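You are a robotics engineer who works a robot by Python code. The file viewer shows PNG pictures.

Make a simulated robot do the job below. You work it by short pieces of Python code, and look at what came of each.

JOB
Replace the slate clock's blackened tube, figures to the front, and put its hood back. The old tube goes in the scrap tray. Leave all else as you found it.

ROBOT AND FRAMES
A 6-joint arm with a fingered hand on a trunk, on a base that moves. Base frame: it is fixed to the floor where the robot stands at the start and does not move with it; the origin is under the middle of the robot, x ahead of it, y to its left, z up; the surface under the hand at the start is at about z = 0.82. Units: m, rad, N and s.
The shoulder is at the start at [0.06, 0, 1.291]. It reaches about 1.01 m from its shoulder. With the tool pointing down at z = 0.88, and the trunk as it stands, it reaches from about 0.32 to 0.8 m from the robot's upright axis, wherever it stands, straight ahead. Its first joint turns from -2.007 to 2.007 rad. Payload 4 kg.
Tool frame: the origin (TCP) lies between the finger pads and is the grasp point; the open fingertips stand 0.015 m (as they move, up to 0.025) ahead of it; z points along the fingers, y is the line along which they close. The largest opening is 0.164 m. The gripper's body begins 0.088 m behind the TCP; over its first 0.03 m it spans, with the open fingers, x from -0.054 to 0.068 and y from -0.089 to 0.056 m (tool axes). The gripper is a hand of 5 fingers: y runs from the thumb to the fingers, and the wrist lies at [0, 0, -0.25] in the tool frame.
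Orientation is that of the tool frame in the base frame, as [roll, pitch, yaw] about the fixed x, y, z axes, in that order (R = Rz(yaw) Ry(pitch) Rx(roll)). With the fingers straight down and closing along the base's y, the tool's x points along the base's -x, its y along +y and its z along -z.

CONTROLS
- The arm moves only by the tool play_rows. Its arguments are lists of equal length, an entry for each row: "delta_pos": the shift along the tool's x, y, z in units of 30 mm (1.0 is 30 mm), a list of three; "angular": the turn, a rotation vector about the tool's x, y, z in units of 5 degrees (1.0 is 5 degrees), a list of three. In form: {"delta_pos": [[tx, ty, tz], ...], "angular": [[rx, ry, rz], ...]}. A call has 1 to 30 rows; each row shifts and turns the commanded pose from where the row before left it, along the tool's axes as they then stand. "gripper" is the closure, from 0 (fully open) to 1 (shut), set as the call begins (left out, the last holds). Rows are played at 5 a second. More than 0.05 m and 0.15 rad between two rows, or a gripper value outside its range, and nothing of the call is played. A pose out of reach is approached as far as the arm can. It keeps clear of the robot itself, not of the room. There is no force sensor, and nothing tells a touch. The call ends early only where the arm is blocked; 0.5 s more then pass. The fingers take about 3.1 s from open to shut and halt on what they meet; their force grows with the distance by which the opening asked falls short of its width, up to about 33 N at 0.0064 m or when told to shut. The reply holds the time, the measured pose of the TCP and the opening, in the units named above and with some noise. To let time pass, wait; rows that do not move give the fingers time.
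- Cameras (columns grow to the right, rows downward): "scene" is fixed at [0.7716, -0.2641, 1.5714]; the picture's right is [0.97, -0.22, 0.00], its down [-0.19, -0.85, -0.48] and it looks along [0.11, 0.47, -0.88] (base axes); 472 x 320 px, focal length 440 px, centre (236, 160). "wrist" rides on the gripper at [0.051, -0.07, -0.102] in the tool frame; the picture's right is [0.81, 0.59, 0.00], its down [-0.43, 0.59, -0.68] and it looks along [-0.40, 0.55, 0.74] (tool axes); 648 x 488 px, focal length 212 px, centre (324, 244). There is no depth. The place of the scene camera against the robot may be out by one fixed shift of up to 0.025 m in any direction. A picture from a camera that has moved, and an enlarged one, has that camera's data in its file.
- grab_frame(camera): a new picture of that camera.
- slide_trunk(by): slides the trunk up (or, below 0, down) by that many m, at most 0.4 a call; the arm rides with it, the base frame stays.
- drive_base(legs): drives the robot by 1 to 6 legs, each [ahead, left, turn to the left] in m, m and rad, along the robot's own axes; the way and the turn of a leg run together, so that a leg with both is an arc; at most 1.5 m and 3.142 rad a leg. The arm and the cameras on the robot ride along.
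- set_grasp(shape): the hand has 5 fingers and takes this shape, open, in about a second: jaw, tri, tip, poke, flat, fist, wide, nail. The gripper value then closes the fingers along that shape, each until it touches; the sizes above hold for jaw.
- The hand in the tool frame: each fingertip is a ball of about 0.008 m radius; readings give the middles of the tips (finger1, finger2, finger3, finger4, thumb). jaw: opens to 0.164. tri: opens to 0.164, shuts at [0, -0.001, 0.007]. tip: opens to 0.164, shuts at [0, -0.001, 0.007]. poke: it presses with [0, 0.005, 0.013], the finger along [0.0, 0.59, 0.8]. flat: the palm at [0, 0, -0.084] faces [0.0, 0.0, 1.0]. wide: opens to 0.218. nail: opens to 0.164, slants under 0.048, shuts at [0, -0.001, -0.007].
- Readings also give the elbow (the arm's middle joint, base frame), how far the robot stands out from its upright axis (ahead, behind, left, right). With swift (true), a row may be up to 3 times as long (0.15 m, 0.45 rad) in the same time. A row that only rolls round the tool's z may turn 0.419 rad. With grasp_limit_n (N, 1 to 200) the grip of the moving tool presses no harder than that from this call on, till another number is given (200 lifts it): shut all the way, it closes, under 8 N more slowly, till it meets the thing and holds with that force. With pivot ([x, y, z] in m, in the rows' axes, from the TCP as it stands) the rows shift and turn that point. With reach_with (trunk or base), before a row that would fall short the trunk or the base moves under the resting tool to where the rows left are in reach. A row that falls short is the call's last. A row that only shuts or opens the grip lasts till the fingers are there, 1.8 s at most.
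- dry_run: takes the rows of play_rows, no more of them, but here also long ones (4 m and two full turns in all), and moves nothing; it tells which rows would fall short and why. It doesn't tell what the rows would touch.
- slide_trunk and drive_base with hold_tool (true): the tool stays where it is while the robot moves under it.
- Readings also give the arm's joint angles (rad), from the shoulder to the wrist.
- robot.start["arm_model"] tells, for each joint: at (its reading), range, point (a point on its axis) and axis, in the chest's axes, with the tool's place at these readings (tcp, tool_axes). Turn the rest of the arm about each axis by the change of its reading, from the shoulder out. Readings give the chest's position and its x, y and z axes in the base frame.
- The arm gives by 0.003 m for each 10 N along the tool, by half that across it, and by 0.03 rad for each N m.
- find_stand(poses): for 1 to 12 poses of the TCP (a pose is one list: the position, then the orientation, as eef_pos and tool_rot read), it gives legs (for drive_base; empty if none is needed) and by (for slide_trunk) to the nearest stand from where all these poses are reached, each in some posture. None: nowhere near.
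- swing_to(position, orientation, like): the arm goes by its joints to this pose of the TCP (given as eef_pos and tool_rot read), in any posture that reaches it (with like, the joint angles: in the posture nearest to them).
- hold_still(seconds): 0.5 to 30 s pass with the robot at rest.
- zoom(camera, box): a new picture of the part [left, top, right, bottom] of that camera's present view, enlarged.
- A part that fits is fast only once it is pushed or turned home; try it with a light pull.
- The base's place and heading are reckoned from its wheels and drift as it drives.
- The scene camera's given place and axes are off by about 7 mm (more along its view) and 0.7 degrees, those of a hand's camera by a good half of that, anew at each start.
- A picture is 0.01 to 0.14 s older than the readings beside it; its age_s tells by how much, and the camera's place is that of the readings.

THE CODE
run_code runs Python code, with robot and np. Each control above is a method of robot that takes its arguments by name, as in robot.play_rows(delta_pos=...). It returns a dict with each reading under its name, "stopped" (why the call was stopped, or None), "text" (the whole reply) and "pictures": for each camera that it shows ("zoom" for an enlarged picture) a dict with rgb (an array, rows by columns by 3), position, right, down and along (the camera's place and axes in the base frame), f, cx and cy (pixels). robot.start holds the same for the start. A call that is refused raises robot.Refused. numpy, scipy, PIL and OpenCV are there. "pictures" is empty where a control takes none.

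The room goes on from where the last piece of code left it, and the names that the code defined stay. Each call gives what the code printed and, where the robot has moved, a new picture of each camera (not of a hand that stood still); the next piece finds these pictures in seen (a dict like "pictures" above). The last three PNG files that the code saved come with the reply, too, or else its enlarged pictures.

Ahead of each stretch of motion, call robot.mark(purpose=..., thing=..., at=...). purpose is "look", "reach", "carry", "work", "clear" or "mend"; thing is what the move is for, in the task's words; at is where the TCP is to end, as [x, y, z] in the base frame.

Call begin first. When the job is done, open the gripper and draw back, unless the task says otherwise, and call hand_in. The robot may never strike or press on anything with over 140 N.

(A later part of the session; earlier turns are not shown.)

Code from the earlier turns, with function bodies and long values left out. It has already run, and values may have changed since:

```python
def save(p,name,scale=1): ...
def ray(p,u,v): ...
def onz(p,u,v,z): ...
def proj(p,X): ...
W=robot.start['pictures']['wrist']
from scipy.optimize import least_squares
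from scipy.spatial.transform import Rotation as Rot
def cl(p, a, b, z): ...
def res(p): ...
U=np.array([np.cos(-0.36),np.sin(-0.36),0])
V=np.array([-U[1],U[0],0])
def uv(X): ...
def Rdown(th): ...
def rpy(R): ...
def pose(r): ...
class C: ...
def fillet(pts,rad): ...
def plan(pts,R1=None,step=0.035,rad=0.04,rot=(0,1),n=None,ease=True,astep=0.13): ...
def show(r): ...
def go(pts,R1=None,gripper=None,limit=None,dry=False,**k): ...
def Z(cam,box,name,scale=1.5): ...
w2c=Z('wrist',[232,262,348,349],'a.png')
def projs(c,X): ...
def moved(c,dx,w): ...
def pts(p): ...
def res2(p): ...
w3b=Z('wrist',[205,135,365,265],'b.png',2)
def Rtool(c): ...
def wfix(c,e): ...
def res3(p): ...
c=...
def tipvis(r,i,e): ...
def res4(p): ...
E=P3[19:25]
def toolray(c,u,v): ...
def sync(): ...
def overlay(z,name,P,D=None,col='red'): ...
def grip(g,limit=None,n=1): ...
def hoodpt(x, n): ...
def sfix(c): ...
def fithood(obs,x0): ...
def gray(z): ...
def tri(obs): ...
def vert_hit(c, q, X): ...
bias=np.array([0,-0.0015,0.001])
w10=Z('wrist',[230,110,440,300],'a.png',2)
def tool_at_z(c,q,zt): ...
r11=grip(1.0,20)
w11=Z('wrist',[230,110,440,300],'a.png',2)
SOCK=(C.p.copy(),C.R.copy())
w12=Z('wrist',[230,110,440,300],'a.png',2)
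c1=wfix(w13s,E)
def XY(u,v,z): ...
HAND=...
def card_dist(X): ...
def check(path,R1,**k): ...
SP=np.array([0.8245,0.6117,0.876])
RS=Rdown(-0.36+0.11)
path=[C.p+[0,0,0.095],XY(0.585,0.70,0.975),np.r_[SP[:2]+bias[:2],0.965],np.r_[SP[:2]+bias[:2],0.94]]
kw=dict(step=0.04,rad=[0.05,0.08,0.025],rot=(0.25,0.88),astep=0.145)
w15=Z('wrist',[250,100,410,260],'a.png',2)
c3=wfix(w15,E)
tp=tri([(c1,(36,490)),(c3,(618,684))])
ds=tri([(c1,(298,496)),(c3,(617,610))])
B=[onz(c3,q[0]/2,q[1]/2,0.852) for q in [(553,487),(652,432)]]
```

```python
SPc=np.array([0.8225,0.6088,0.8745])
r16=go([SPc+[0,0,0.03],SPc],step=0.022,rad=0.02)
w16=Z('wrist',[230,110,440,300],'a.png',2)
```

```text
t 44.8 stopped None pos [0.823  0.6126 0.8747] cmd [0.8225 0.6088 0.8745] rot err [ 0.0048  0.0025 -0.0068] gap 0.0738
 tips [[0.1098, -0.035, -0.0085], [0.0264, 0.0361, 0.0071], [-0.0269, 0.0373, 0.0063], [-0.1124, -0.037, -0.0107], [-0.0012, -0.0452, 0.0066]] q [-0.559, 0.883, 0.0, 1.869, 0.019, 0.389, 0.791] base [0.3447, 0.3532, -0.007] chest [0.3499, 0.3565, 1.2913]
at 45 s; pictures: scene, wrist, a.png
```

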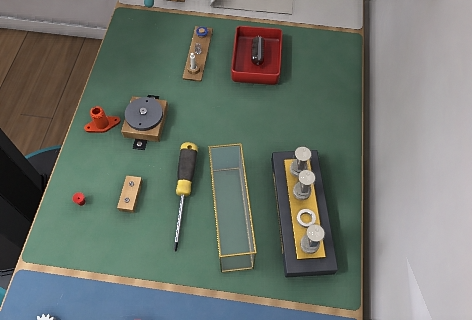

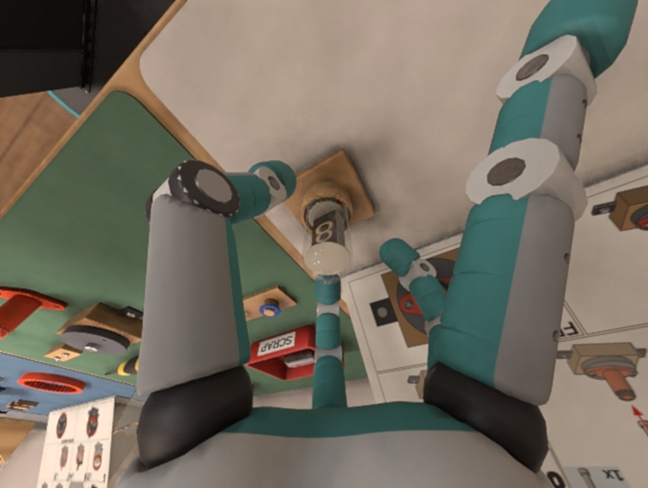

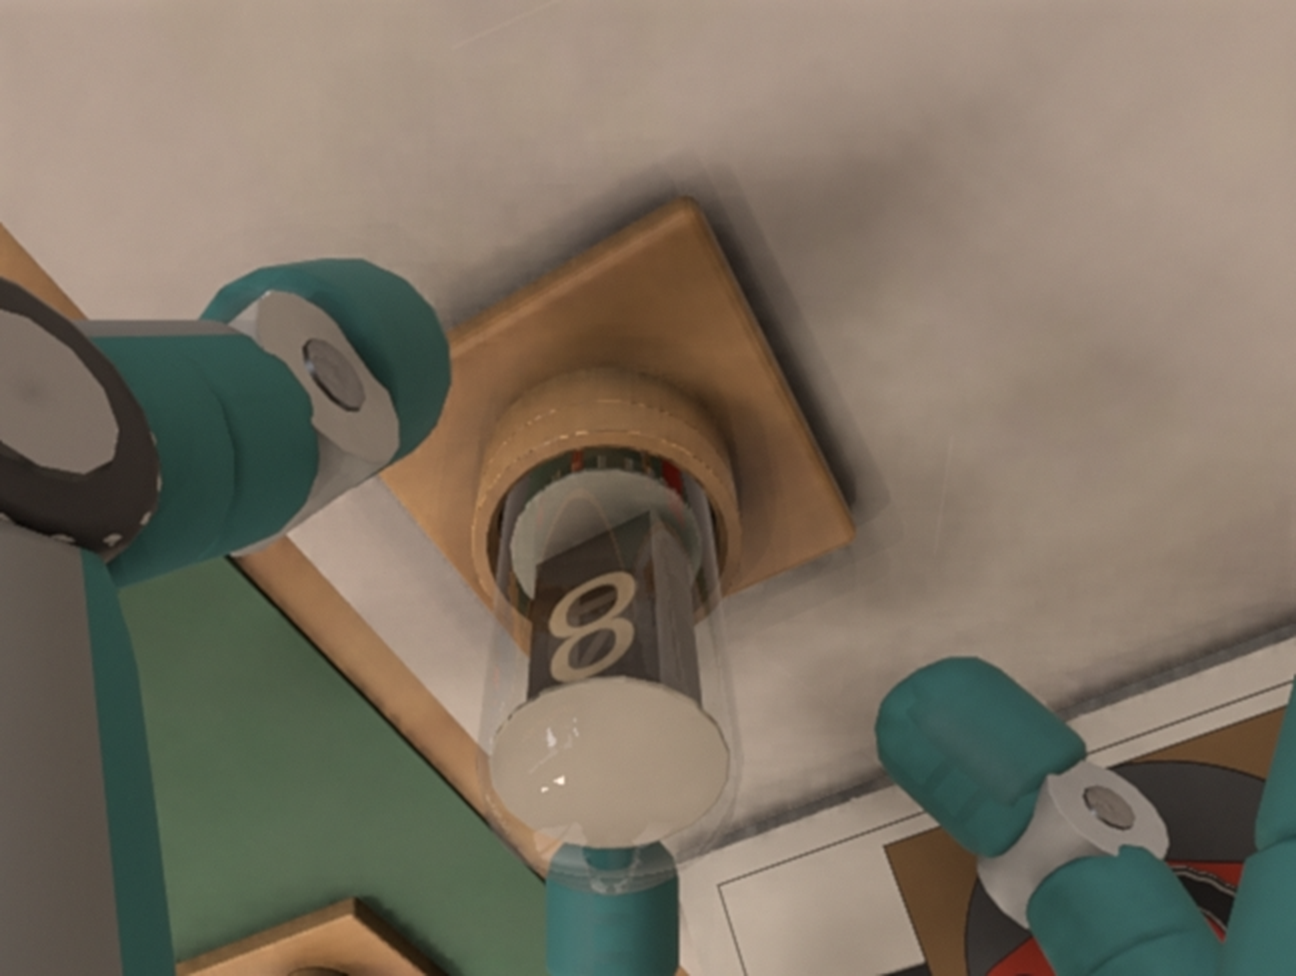

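```python
r17=grip(1.0,20)
w17=Z('wrist',[230,110,440,300],'b.png',2)
robot.mark(purpose='carry',thing='new tube',at=(SOCK[0]+[0,0,0.022]).tolist())
r18=go([C.p+[0,0,0.04]],step=0.01)
w18=Z('wrist',[230,110,440,300],'a.png',2)
```

```text
t 47.1 stopped None pos [0.823  0.6127 0.8748] cmd [0.8225 0.6088 0.8745] rot err [ 0.0048  0.0025 -0.0068] gap 0.0246
 tips [[0.1091, -0.0348, -0.0071], [0.0125, 0.017, 0.0054], [-0.0127, 0.0176, 0.0065], [-0.11, -0.0362, -0.0088], [0.0001, -0.0193, 0.0062]] q [-0.559, 0.881, 0.0, 1.869, 0.019, 0.389, 0.789] base [0.3447, 0.3532, -0.007] chest [0.3499, 0.3565, 1.2912]
t 48.8 stopped None pos [0.8241 0.6107 0.916 ] cmd [0.8225 0.6088 0.9145] rot err [ 0.0048  0.0025 -0.0068] gap 0.0252
 tips [[0.0989, -0.0328, -0.0004], [0.0103, 0.0154, 0.0062], [-0.0127, 0.0176, 0.0065], [-0.0896, -0.0292, 0.0054], [0.0004, -0.0176, 0.0059]] q [-0.555, 0.782, 0.0, 1.911, 0.016, 0.447, 0.789] base [0.3447, 0.3532, -0.007] chest [0.3498, 0.3564, 1.2912]
at 49 s; pictures: scene, wrist, b.png, a.png
```

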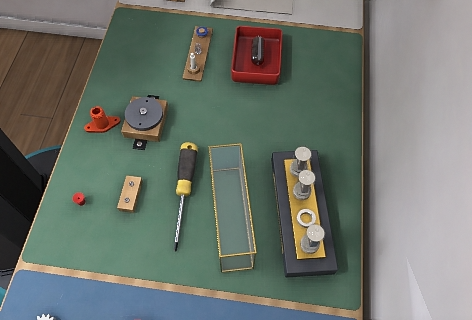

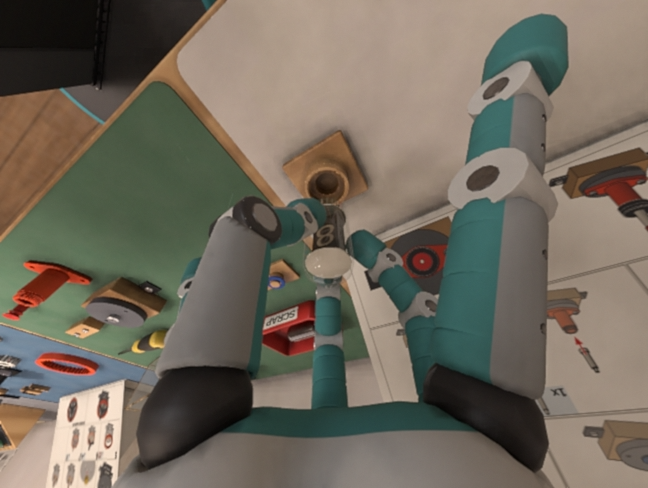

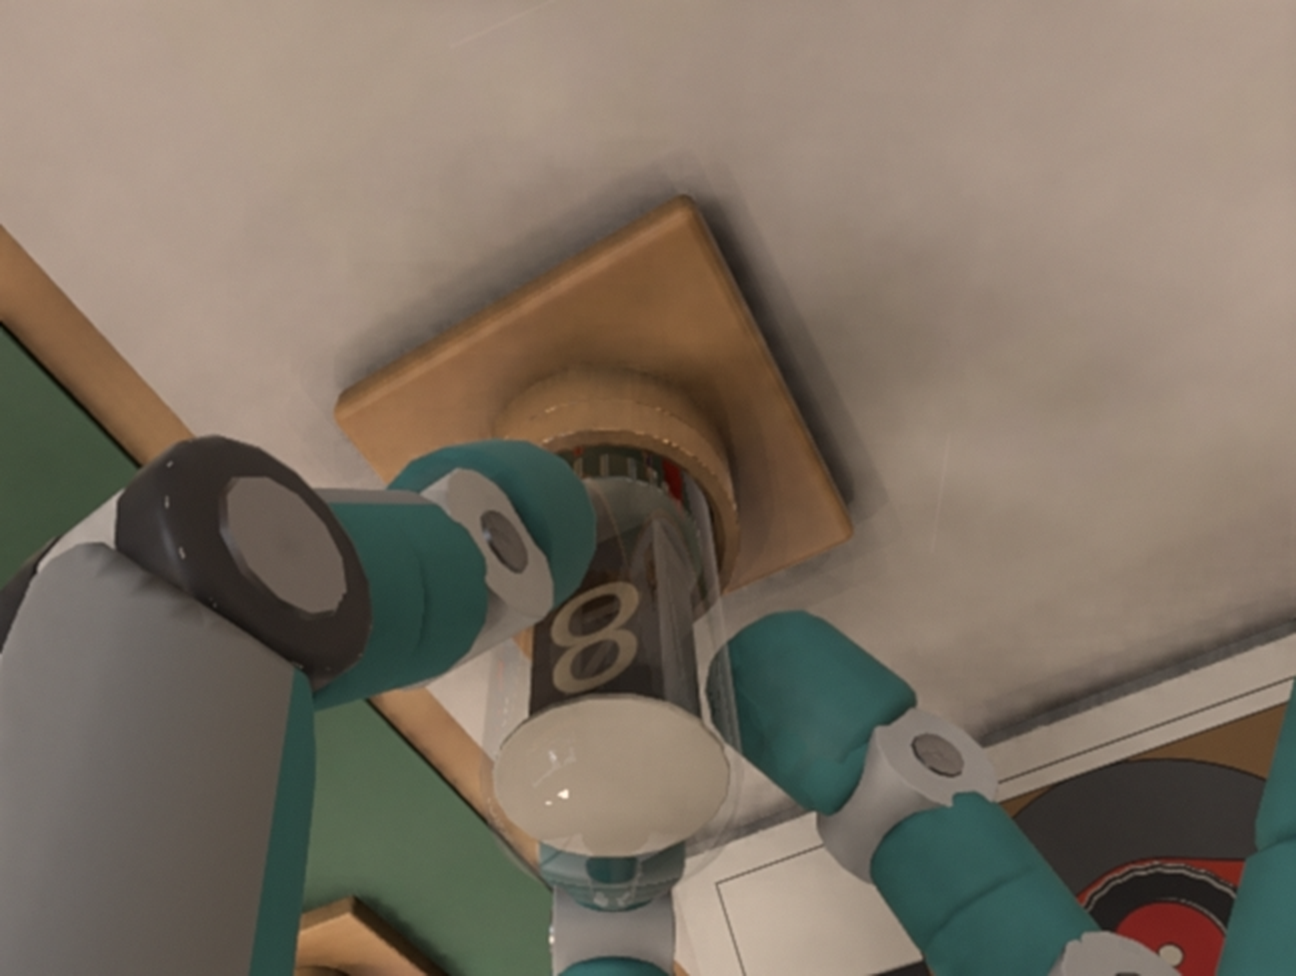

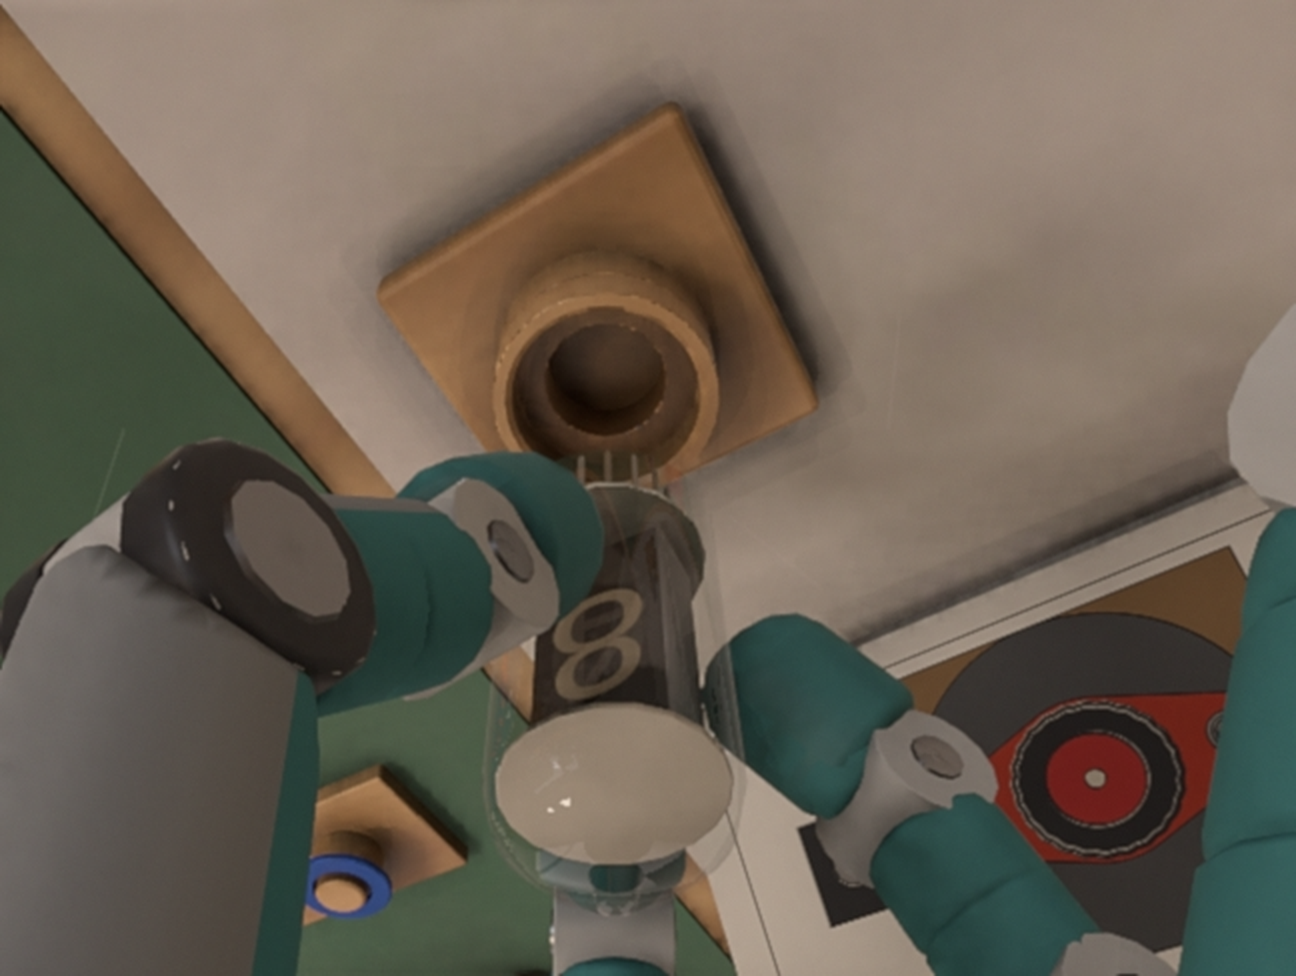

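```python
off=np.array([-0.0012,0.0022,0])
PA=SOCK[0]-SOCK[1]@off+[0,0,0.020]
path=[np.r_[C.p[:2],1.0],np.r_[PA[:2],1.005],PA]
kw=dict(step=0.045,rad=[0.07,0.028],rot=(0.1,0.8))
check(path,SOCK[1],**kw)
r19=go(path,SOCK[1],**kw)
w19=Z('wrist',[230,110,440,300],'b.png',2)
w19z=Z('wrist',[285,160,375,240],'a.png',2)
s19=Z('scene',[280,190,340,240],'c.png',2)
```

```text
[(0.096, 0.925), (0.11, 0.96), (0.113, 0.989), (0.099, 0.994), (0.091, 0.994), (0.094, 0.994), (0.113, 0.995), (0.135, 0.995), (0.15, 0.995), (0.174, 0.996), (0.205, 0.996), (0.239, 0.996), (0.276, 0.997), (0.314, 0.997), (0.352, 0.997), (0.39, 0.998), (0.414, 0.971), (0.414, 0.936), (0.414, 0.918)]
t 53.9 stopped None pos [ 0.9512 -0.0177  0.923 ] cmd [ 0.9496 -0.0202  0.925 ] rot err [ 0.002  -0.0007 -0.0051] gap 0.0251
 tips [[0.0886, -0.0285, 0.0045], [0.0122, 0.0165, 0.0063], [-0.0127, 0.0171, 0.0061], [-0.0896, -0.0292, 0.0054], [0.0004, -0.0176, 0.0059]] q [0.595, 1.096, 0.0, 1.213, 0.003, 0.831, -0.552] base [0.3447, 0.3532, -0.007] chest [0.3501, 0.3535, 1.2898]
at 54 s; pictures: scene, wrist, b.png, a.png, c.png
```

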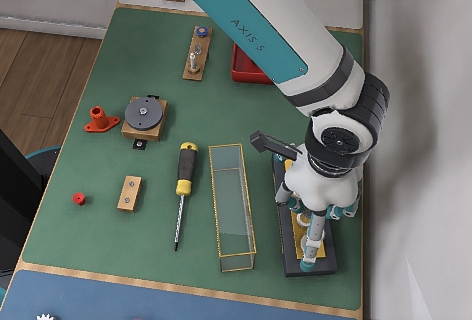

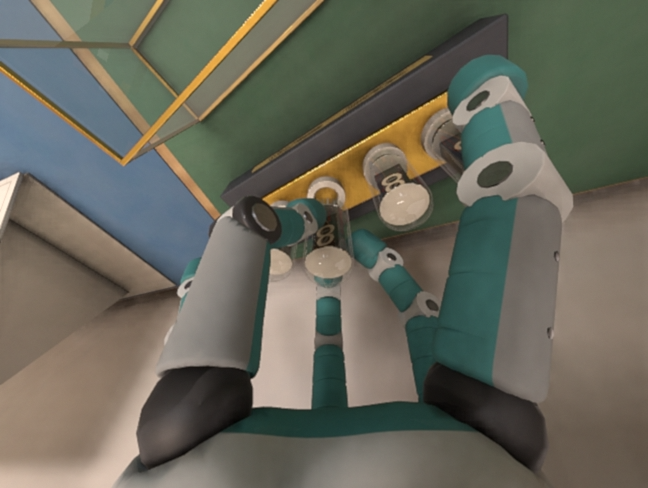

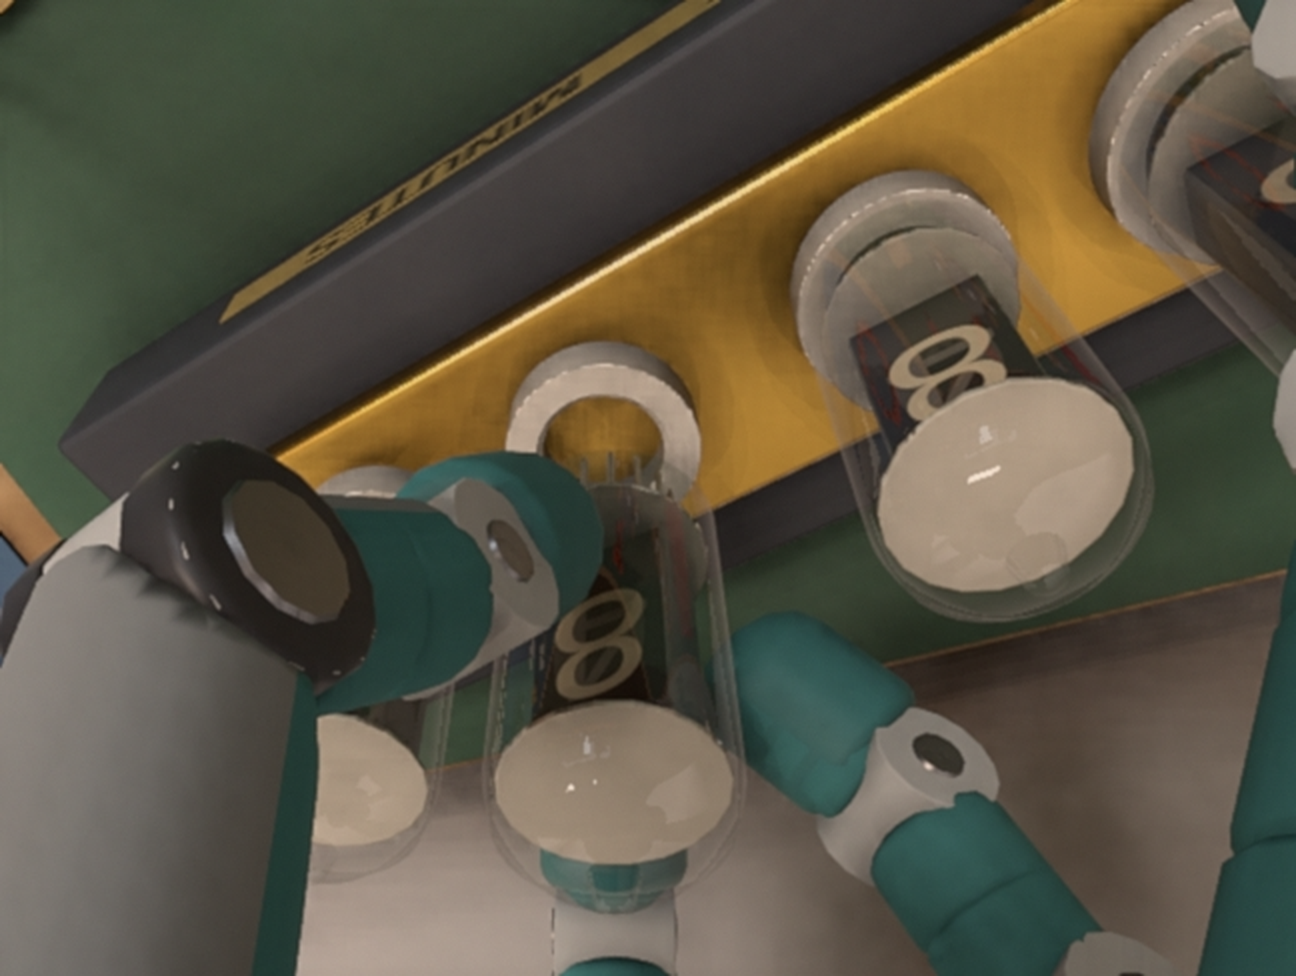

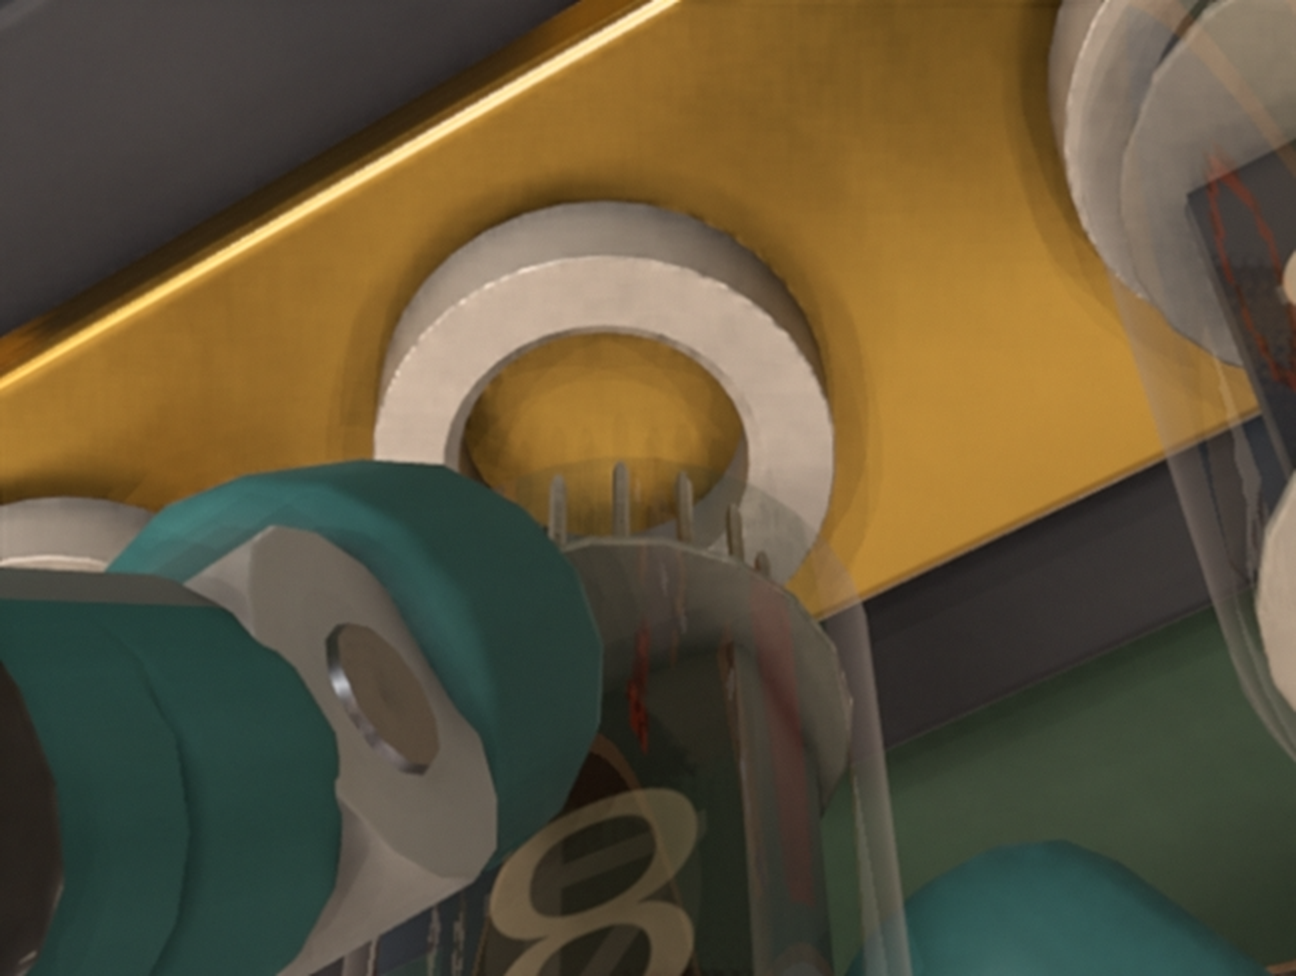

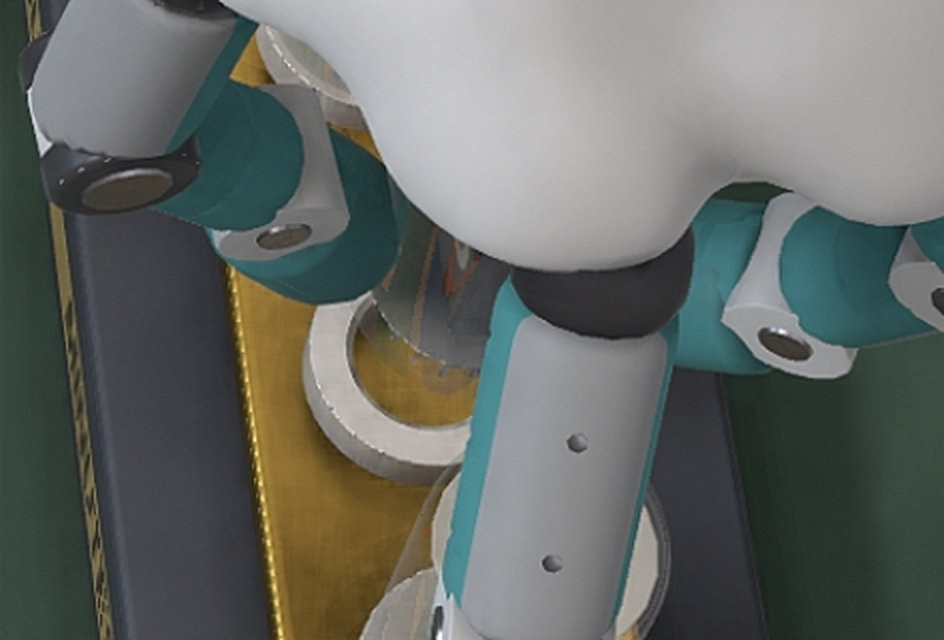

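```python
def circ(c,P,zt):
    X=np.array([tool_at_z(c,q,zt)[:2] for q in P])
    f=least_squares(lambda x:np.hypot(*(X-x[:2]).T)-x[2],[*X.mean(0),0.01]);return f.x.round(4),np.abs(f.fun).max().round(5),X
ring_o=[(374,440),(400,365),(470,295),(605,256),(720,283),(800,355),(834,450),(822,525)]
ring_i=[(444,455),(462,395),(520,347),(603,326),(690,345),(745,400),(762,455)]
pins=[(557,478),(620,465),(684,475),(734,508),(762,555)]
for zt in(0.0505,0.0525,0.0545): print('ring',zt,circ(w19z,ring_o,zt)[:2],circ(w19z,ring_i,zt)[:2])
for zt in(0.038,0.040,0.042):
    x,e,X=circ(w19z,pins,zt);d=np.linalg.norm(np.diff(X,axis=0),axis=1);print('pins',zt,x,e,d.round(4),np.degrees(2*np.arcsin(d/2/x[2])).round(1))
disc_u=[(495,787),(520,738),(614,701),(700,728),(732,785),(705,835),(614,863),(525,838)]
print('upper disc now',circ(w19,disc_u,-0.0152)[:2])
print('upper disc in holder',circ(w16,[(491,765),(518,715),(610,678),(698,705),(730,762),(700,817),(610,846),(520,820)],-0.0149)[:2])
ld=[(565,543),(620,537),(690,547),(790,596),(838,655),(852,710),(840,770)]
for zt in(0.024,0.026,0.028): print('lower disc',zt,circ(w19z,ld,zt)[:2])
# ring with the old tube centred in the hand
print('ring at grasp',circ(w10,[(505,505),(520,465),(560,437),(612,427),(665,440),(700,470),(715,505)],0.0326)[:2])
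print('ring after pull',circ(w12,[(517,412),(535,365),(570,340),(612,333),(660,345),(692,375),(705,415)],0.062)[:2])
B=[tool_at_z(w19,q,0.025) for q in [(562,628),(622,590)]]
print('T2 lower disc',tri([(wfix(w11,E),(960,282)),(wfix(w19,E),(925,227)),(wfix(w12,E),(915,196))]))
```

```text
ring 0.0505 (array([-0.0007, -0.0022,  0.0151]), np.float64(0.0001)) (array([-0.0007, -0.0022,  0.0105]), np.float64(0.00015))
ring 0.0525 (array([-0.0013, -0.0012,  0.0154]), np.float64(0.0001)) (array([-0.0013, -0.0012,  0.0107]), np.float64(0.00015))
ring 0.0545 (array([-0.002 , -0.0002,  0.0156]), np.float64(0.0001)) (array([-0.002 , -0.0003,  0.0108]), np.float64(0.00015))
pins 0.038 [-0.0004 -0.0007  0.009 ] 4e-05 [0.0039 0.0039 0.0039 0.0038] [25.  25.2 24.8 24.5]
pins 0.04 [-0.0011  0.0004  0.0091] 4e-05 [0.004  0.004  0.0039 0.0039] [25.1 25.3 24.9 24.6]
pins 0.042 [-0.0019  0.0015  0.0093] 4e-05 [0.004  0.004  0.004  0.0039] [24.9 25.1 24.7 24.4]
upper disc now (array([-0.0027,  0.0019,  0.0136]), np.float64(0.00032))
upper disc in holder (array([-0.0012, -0.0008,  0.0136]), np.float64(0.00036))
lower disc 0.024 (array([-0.0008, -0.0003,  0.0133]), np.float64(0.00013))
lower disc 0.026 (array([-0.0017,  0.001 ,  0.0135]), np.float64(0.00014))
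lower disc 0.028 (array([-0.0025,  0.0022,  0.0137]), np.float64(0.00014))
ring at grasp (array([-0.0002, -0.0017,  0.0153]), np.float64(0.00025))
ring after pull (array([-0.    , -0.001 ,  0.0155]), np.float64(0.00017))
T2 lower disc [0.94456937 0.03644624 0.87837045]
at 54 s; pictures: none, as the robot has not moved
```

```python
tgt=C.p+C.R@np.array([0,-0.0018,0])+[0,0,-0.0098]
r20=go([tgt],step=0.004)
w20z=Z('wrist',[285,160,375,240],'a.png',2)
s20=Z('scene',[280,190,340,240],'c.png',2)
```

```text
t 55.2 stopped None pos [ 0.9465 -0.0186  0.9121] cmd [ 0.9478 -0.0201  0.9152] rot err [ 0.0019 -0.0027 -0.0051] gap 0.0251
 tips [[0.0886, -0.0285, 0.0045], [0.0122, 0.0165, 0.0063], [-0.0127, 0.0171, 0.0061], [-0.0896, -0.0292, 0.0054], [0.0004, -0.0176, 0.0059]] q [0.599, 1.107, 0.0, 1.222, 0.003, 0.812, -0.555] base [0.3447, 0.3532, -0.007] chest [0.3501, 0.3534, 1.2898]
at 55 s; pictures: scene, wrist, a.png, c.png
```

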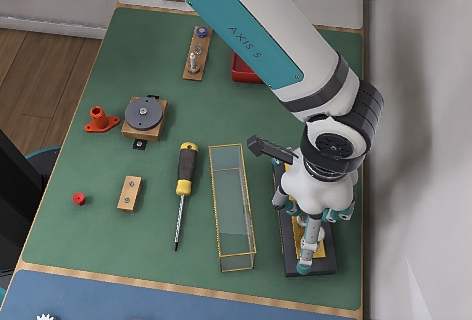

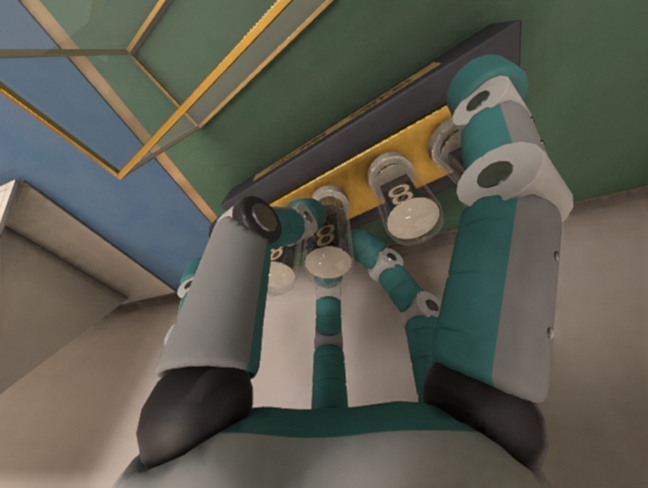

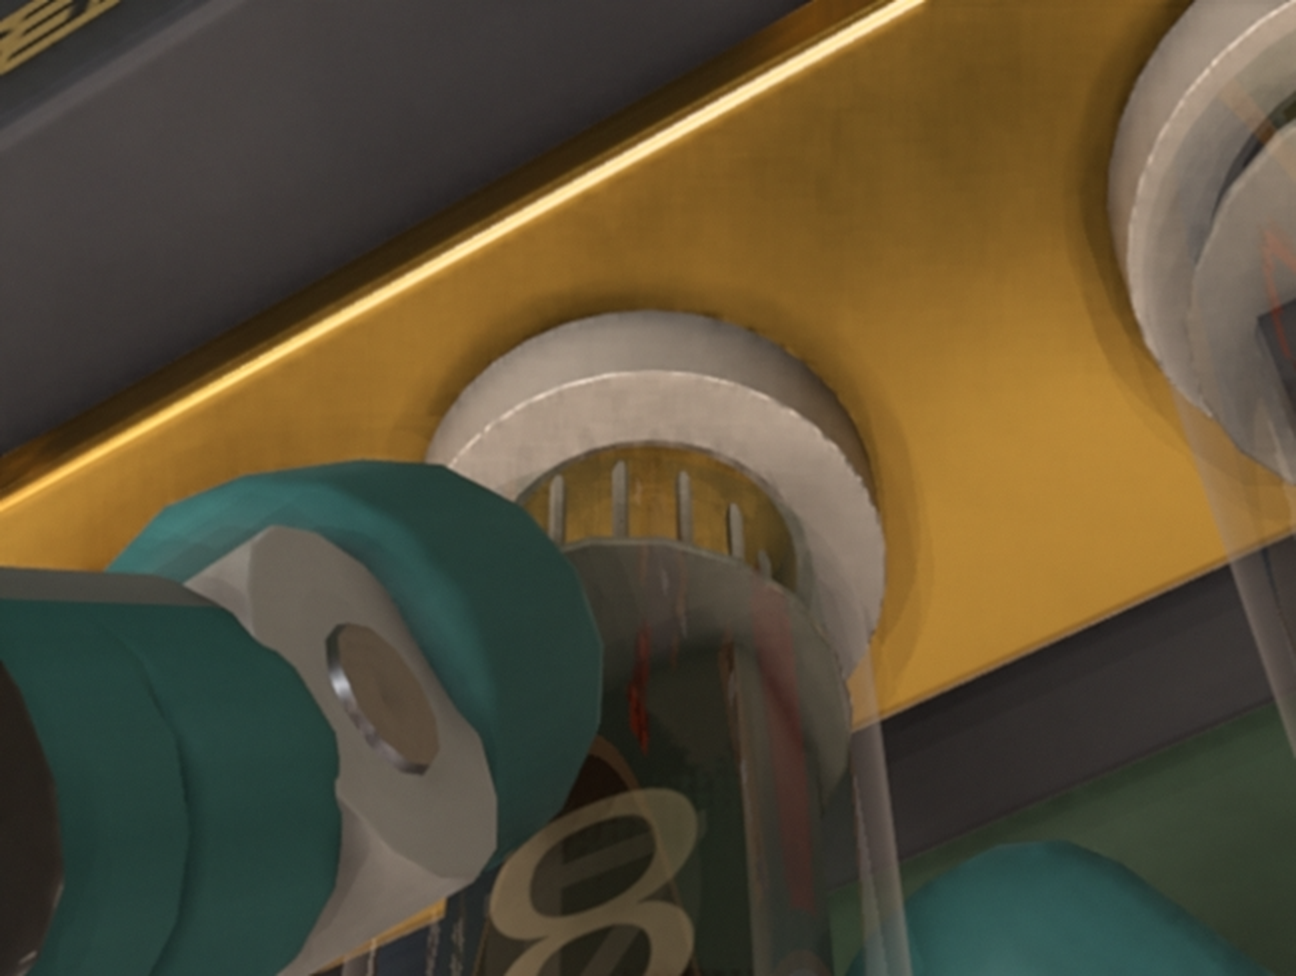

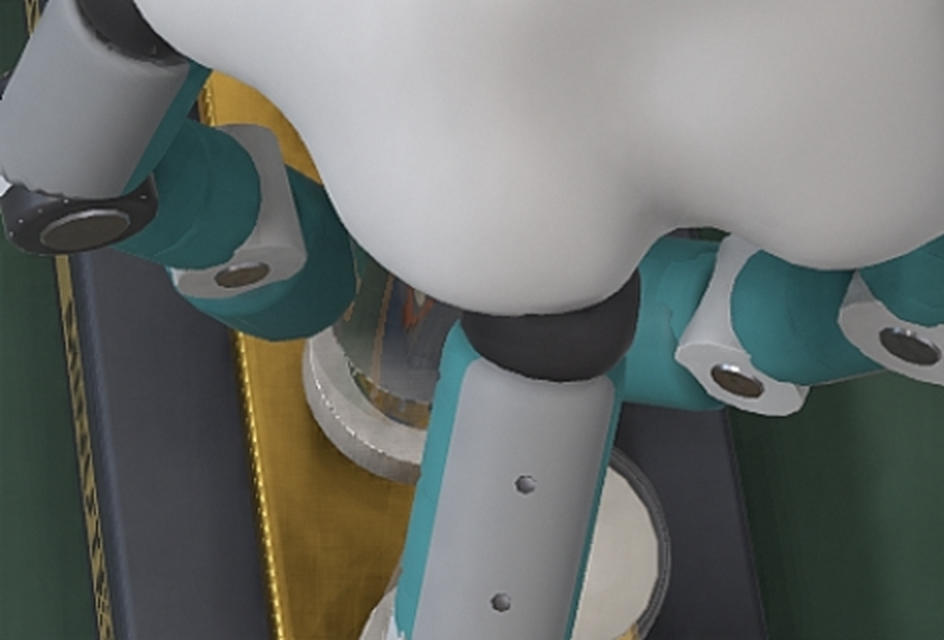

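```python
ring_o=[(450,468),(500,417),(570,381),(648,371),(730,381),(800,415),(855,475),(884,560),(875,635)]
ring_i=[(518,495),(570,457),(648,441),(720,456),(780,497),(808,560)]
for zt in(0.040,0.0415,0.043): print('ring',zt,circ(w20z,ring_o,zt)[:2],circ(w20z,ring_i,zt)[:2])
pins=[(557,478),(620,464),(684,474),(735,507),(763,555)]
for zt in(0.039,0.0405): print('pins',zt,circ(w20z,pins,zt)[:2])
print(r19['joint angles'],r20['joint angles'],r11['joint angles'])
```

```text
ring 0.04 (array([0.0004, 0.001 , 0.015 ]), np.float64(0.00015)) (array([0.0003, 0.001 , 0.0104]), np.float64(6e-05))
ring 0.0415 (array([-0.0001,  0.0018,  0.0152]), np.float64(0.00016)) (array([-0.0003,  0.0018,  0.0105]), np.float64(6e-05))
ring 0.043 (array([-0.0007,  0.0027,  0.0153]), np.float64(0.00016)) (array([-0.0008,  0.0026,  0.0106]), np.float64(6e-05))
pins 0.039 (array([-0.0006, -0.0002,  0.009 ]), np.float64(3e-05))
pins 0.0405 (array([-0.0012,  0.0007,  0.0091]), np.float64(3e-05))
[0.595, 1.096, 0.0, 1.213, 0.003, 0.831, -0.552] [0.599, 1.107, 0.0, 1.222, 0.003, 0.812, -0.555] [0.597, 1.14, 0.0, 1.182, 0.007, 0.826, -0.557]
at 55 s; pictures: none, as the robot has not moved
```

```python
tgt=C.p+C.R@np.array([0.0007,0.0011,0])+[0,0,-0.0004]
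r21=go([tgt],n=2)
w21z=Z('wrist',[285,160,375,240],'a.png',2)
s21=Z('scene',[280,190,340,240],'c.png',2)
```

```text
t 55.9 stopped None pos [ 0.9492 -0.0181  0.9125] cmd [ 0.9489 -0.0195  0.9148] rot err [ 0.002  -0.0007 -0.0051] gap 0.0254
 tips [[0.0886, -0.0285, 0.0045], [0.0122, 0.0165, 0.0063], [-0.0139, 0.0179, 0.0059], [-0.0896, -0.0292, 0.0054], [0.0004, -0.0176, 0.0059]] q [0.595, 1.112, 0.0, 1.215, 0.003, 0.813, -0.553] base [0.3447, 0.3532, -0.007] chest [0.3502, 0.3534, 1.2898]
at 56 s; pictures: scene, wrist, a.png, c.png
```

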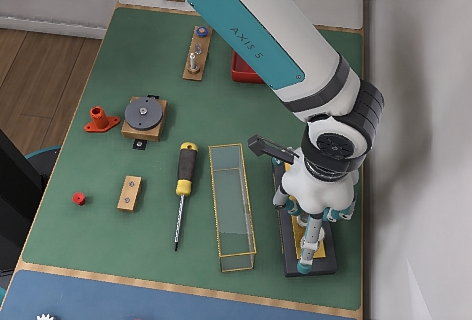

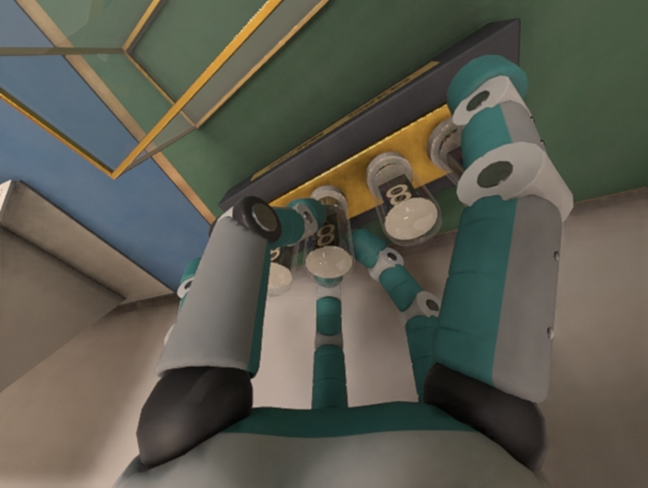

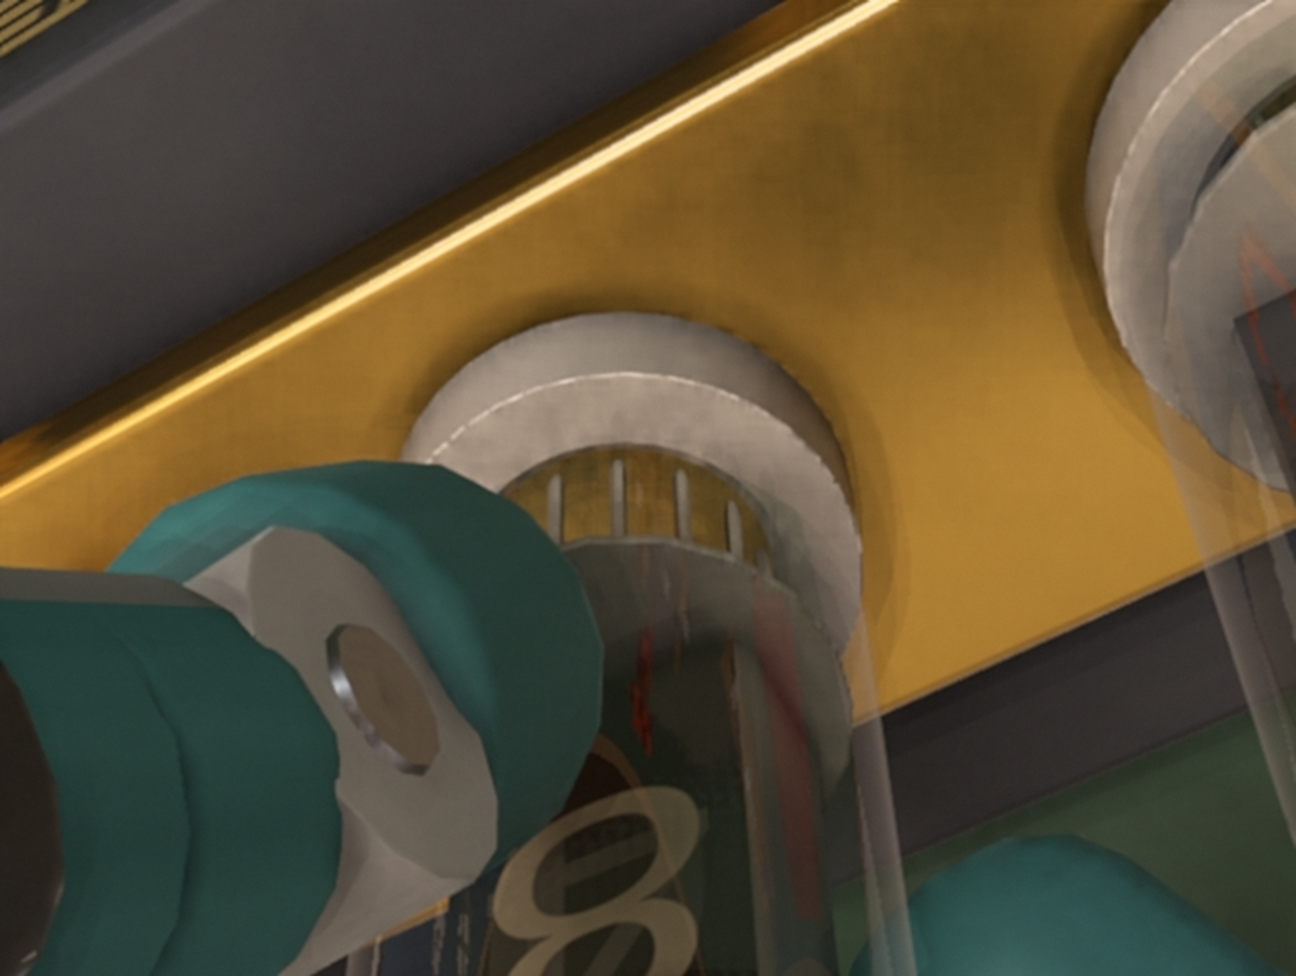

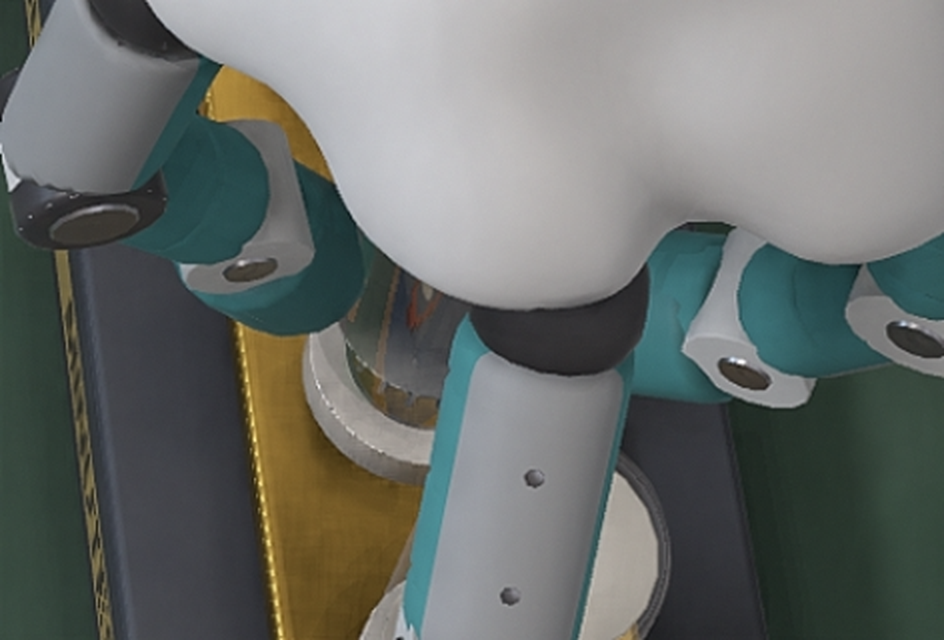

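```python
robot.mark(purpose='work',thing='new tube',at=[float(C.p[0]),float(C.p[1]),0.9025])
r22=go([np.r_[C.p[:2],0.9025]],step=0.0025)
w22=Z('wrist',[230,110,440,300],'b.png',2)
w22z=Z('wrist',[285,160,375,240],'a.png',2)
s22=Z('scene',[280,190,340,240],'c.png',2)
```

```text
t 57.6 stopped None pos [ 0.9499 -0.0183  0.9025] cmd [ 0.9489 -0.0195  0.9025] rot err [ 0.0018 -0.0047 -0.0061] gap 0.0254
 tips [[0.0886, -0.0285, 0.0045], [0.0122, 0.0165, 0.0063], [-0.0126, 0.0183, 0.0066], [-0.0896, -0.0292, 0.0054], [0.0004, -0.0176, 0.0059]] q [0.597, 1.131, 0.0, 1.204, 0.005, 0.801, -0.555] base [0.3447, 0.3532, -0.007] chest [0.3501, 0.3535, 1.2899]
at 58 s; pictures: scene, wrist, b.png, a.png, c.png
```

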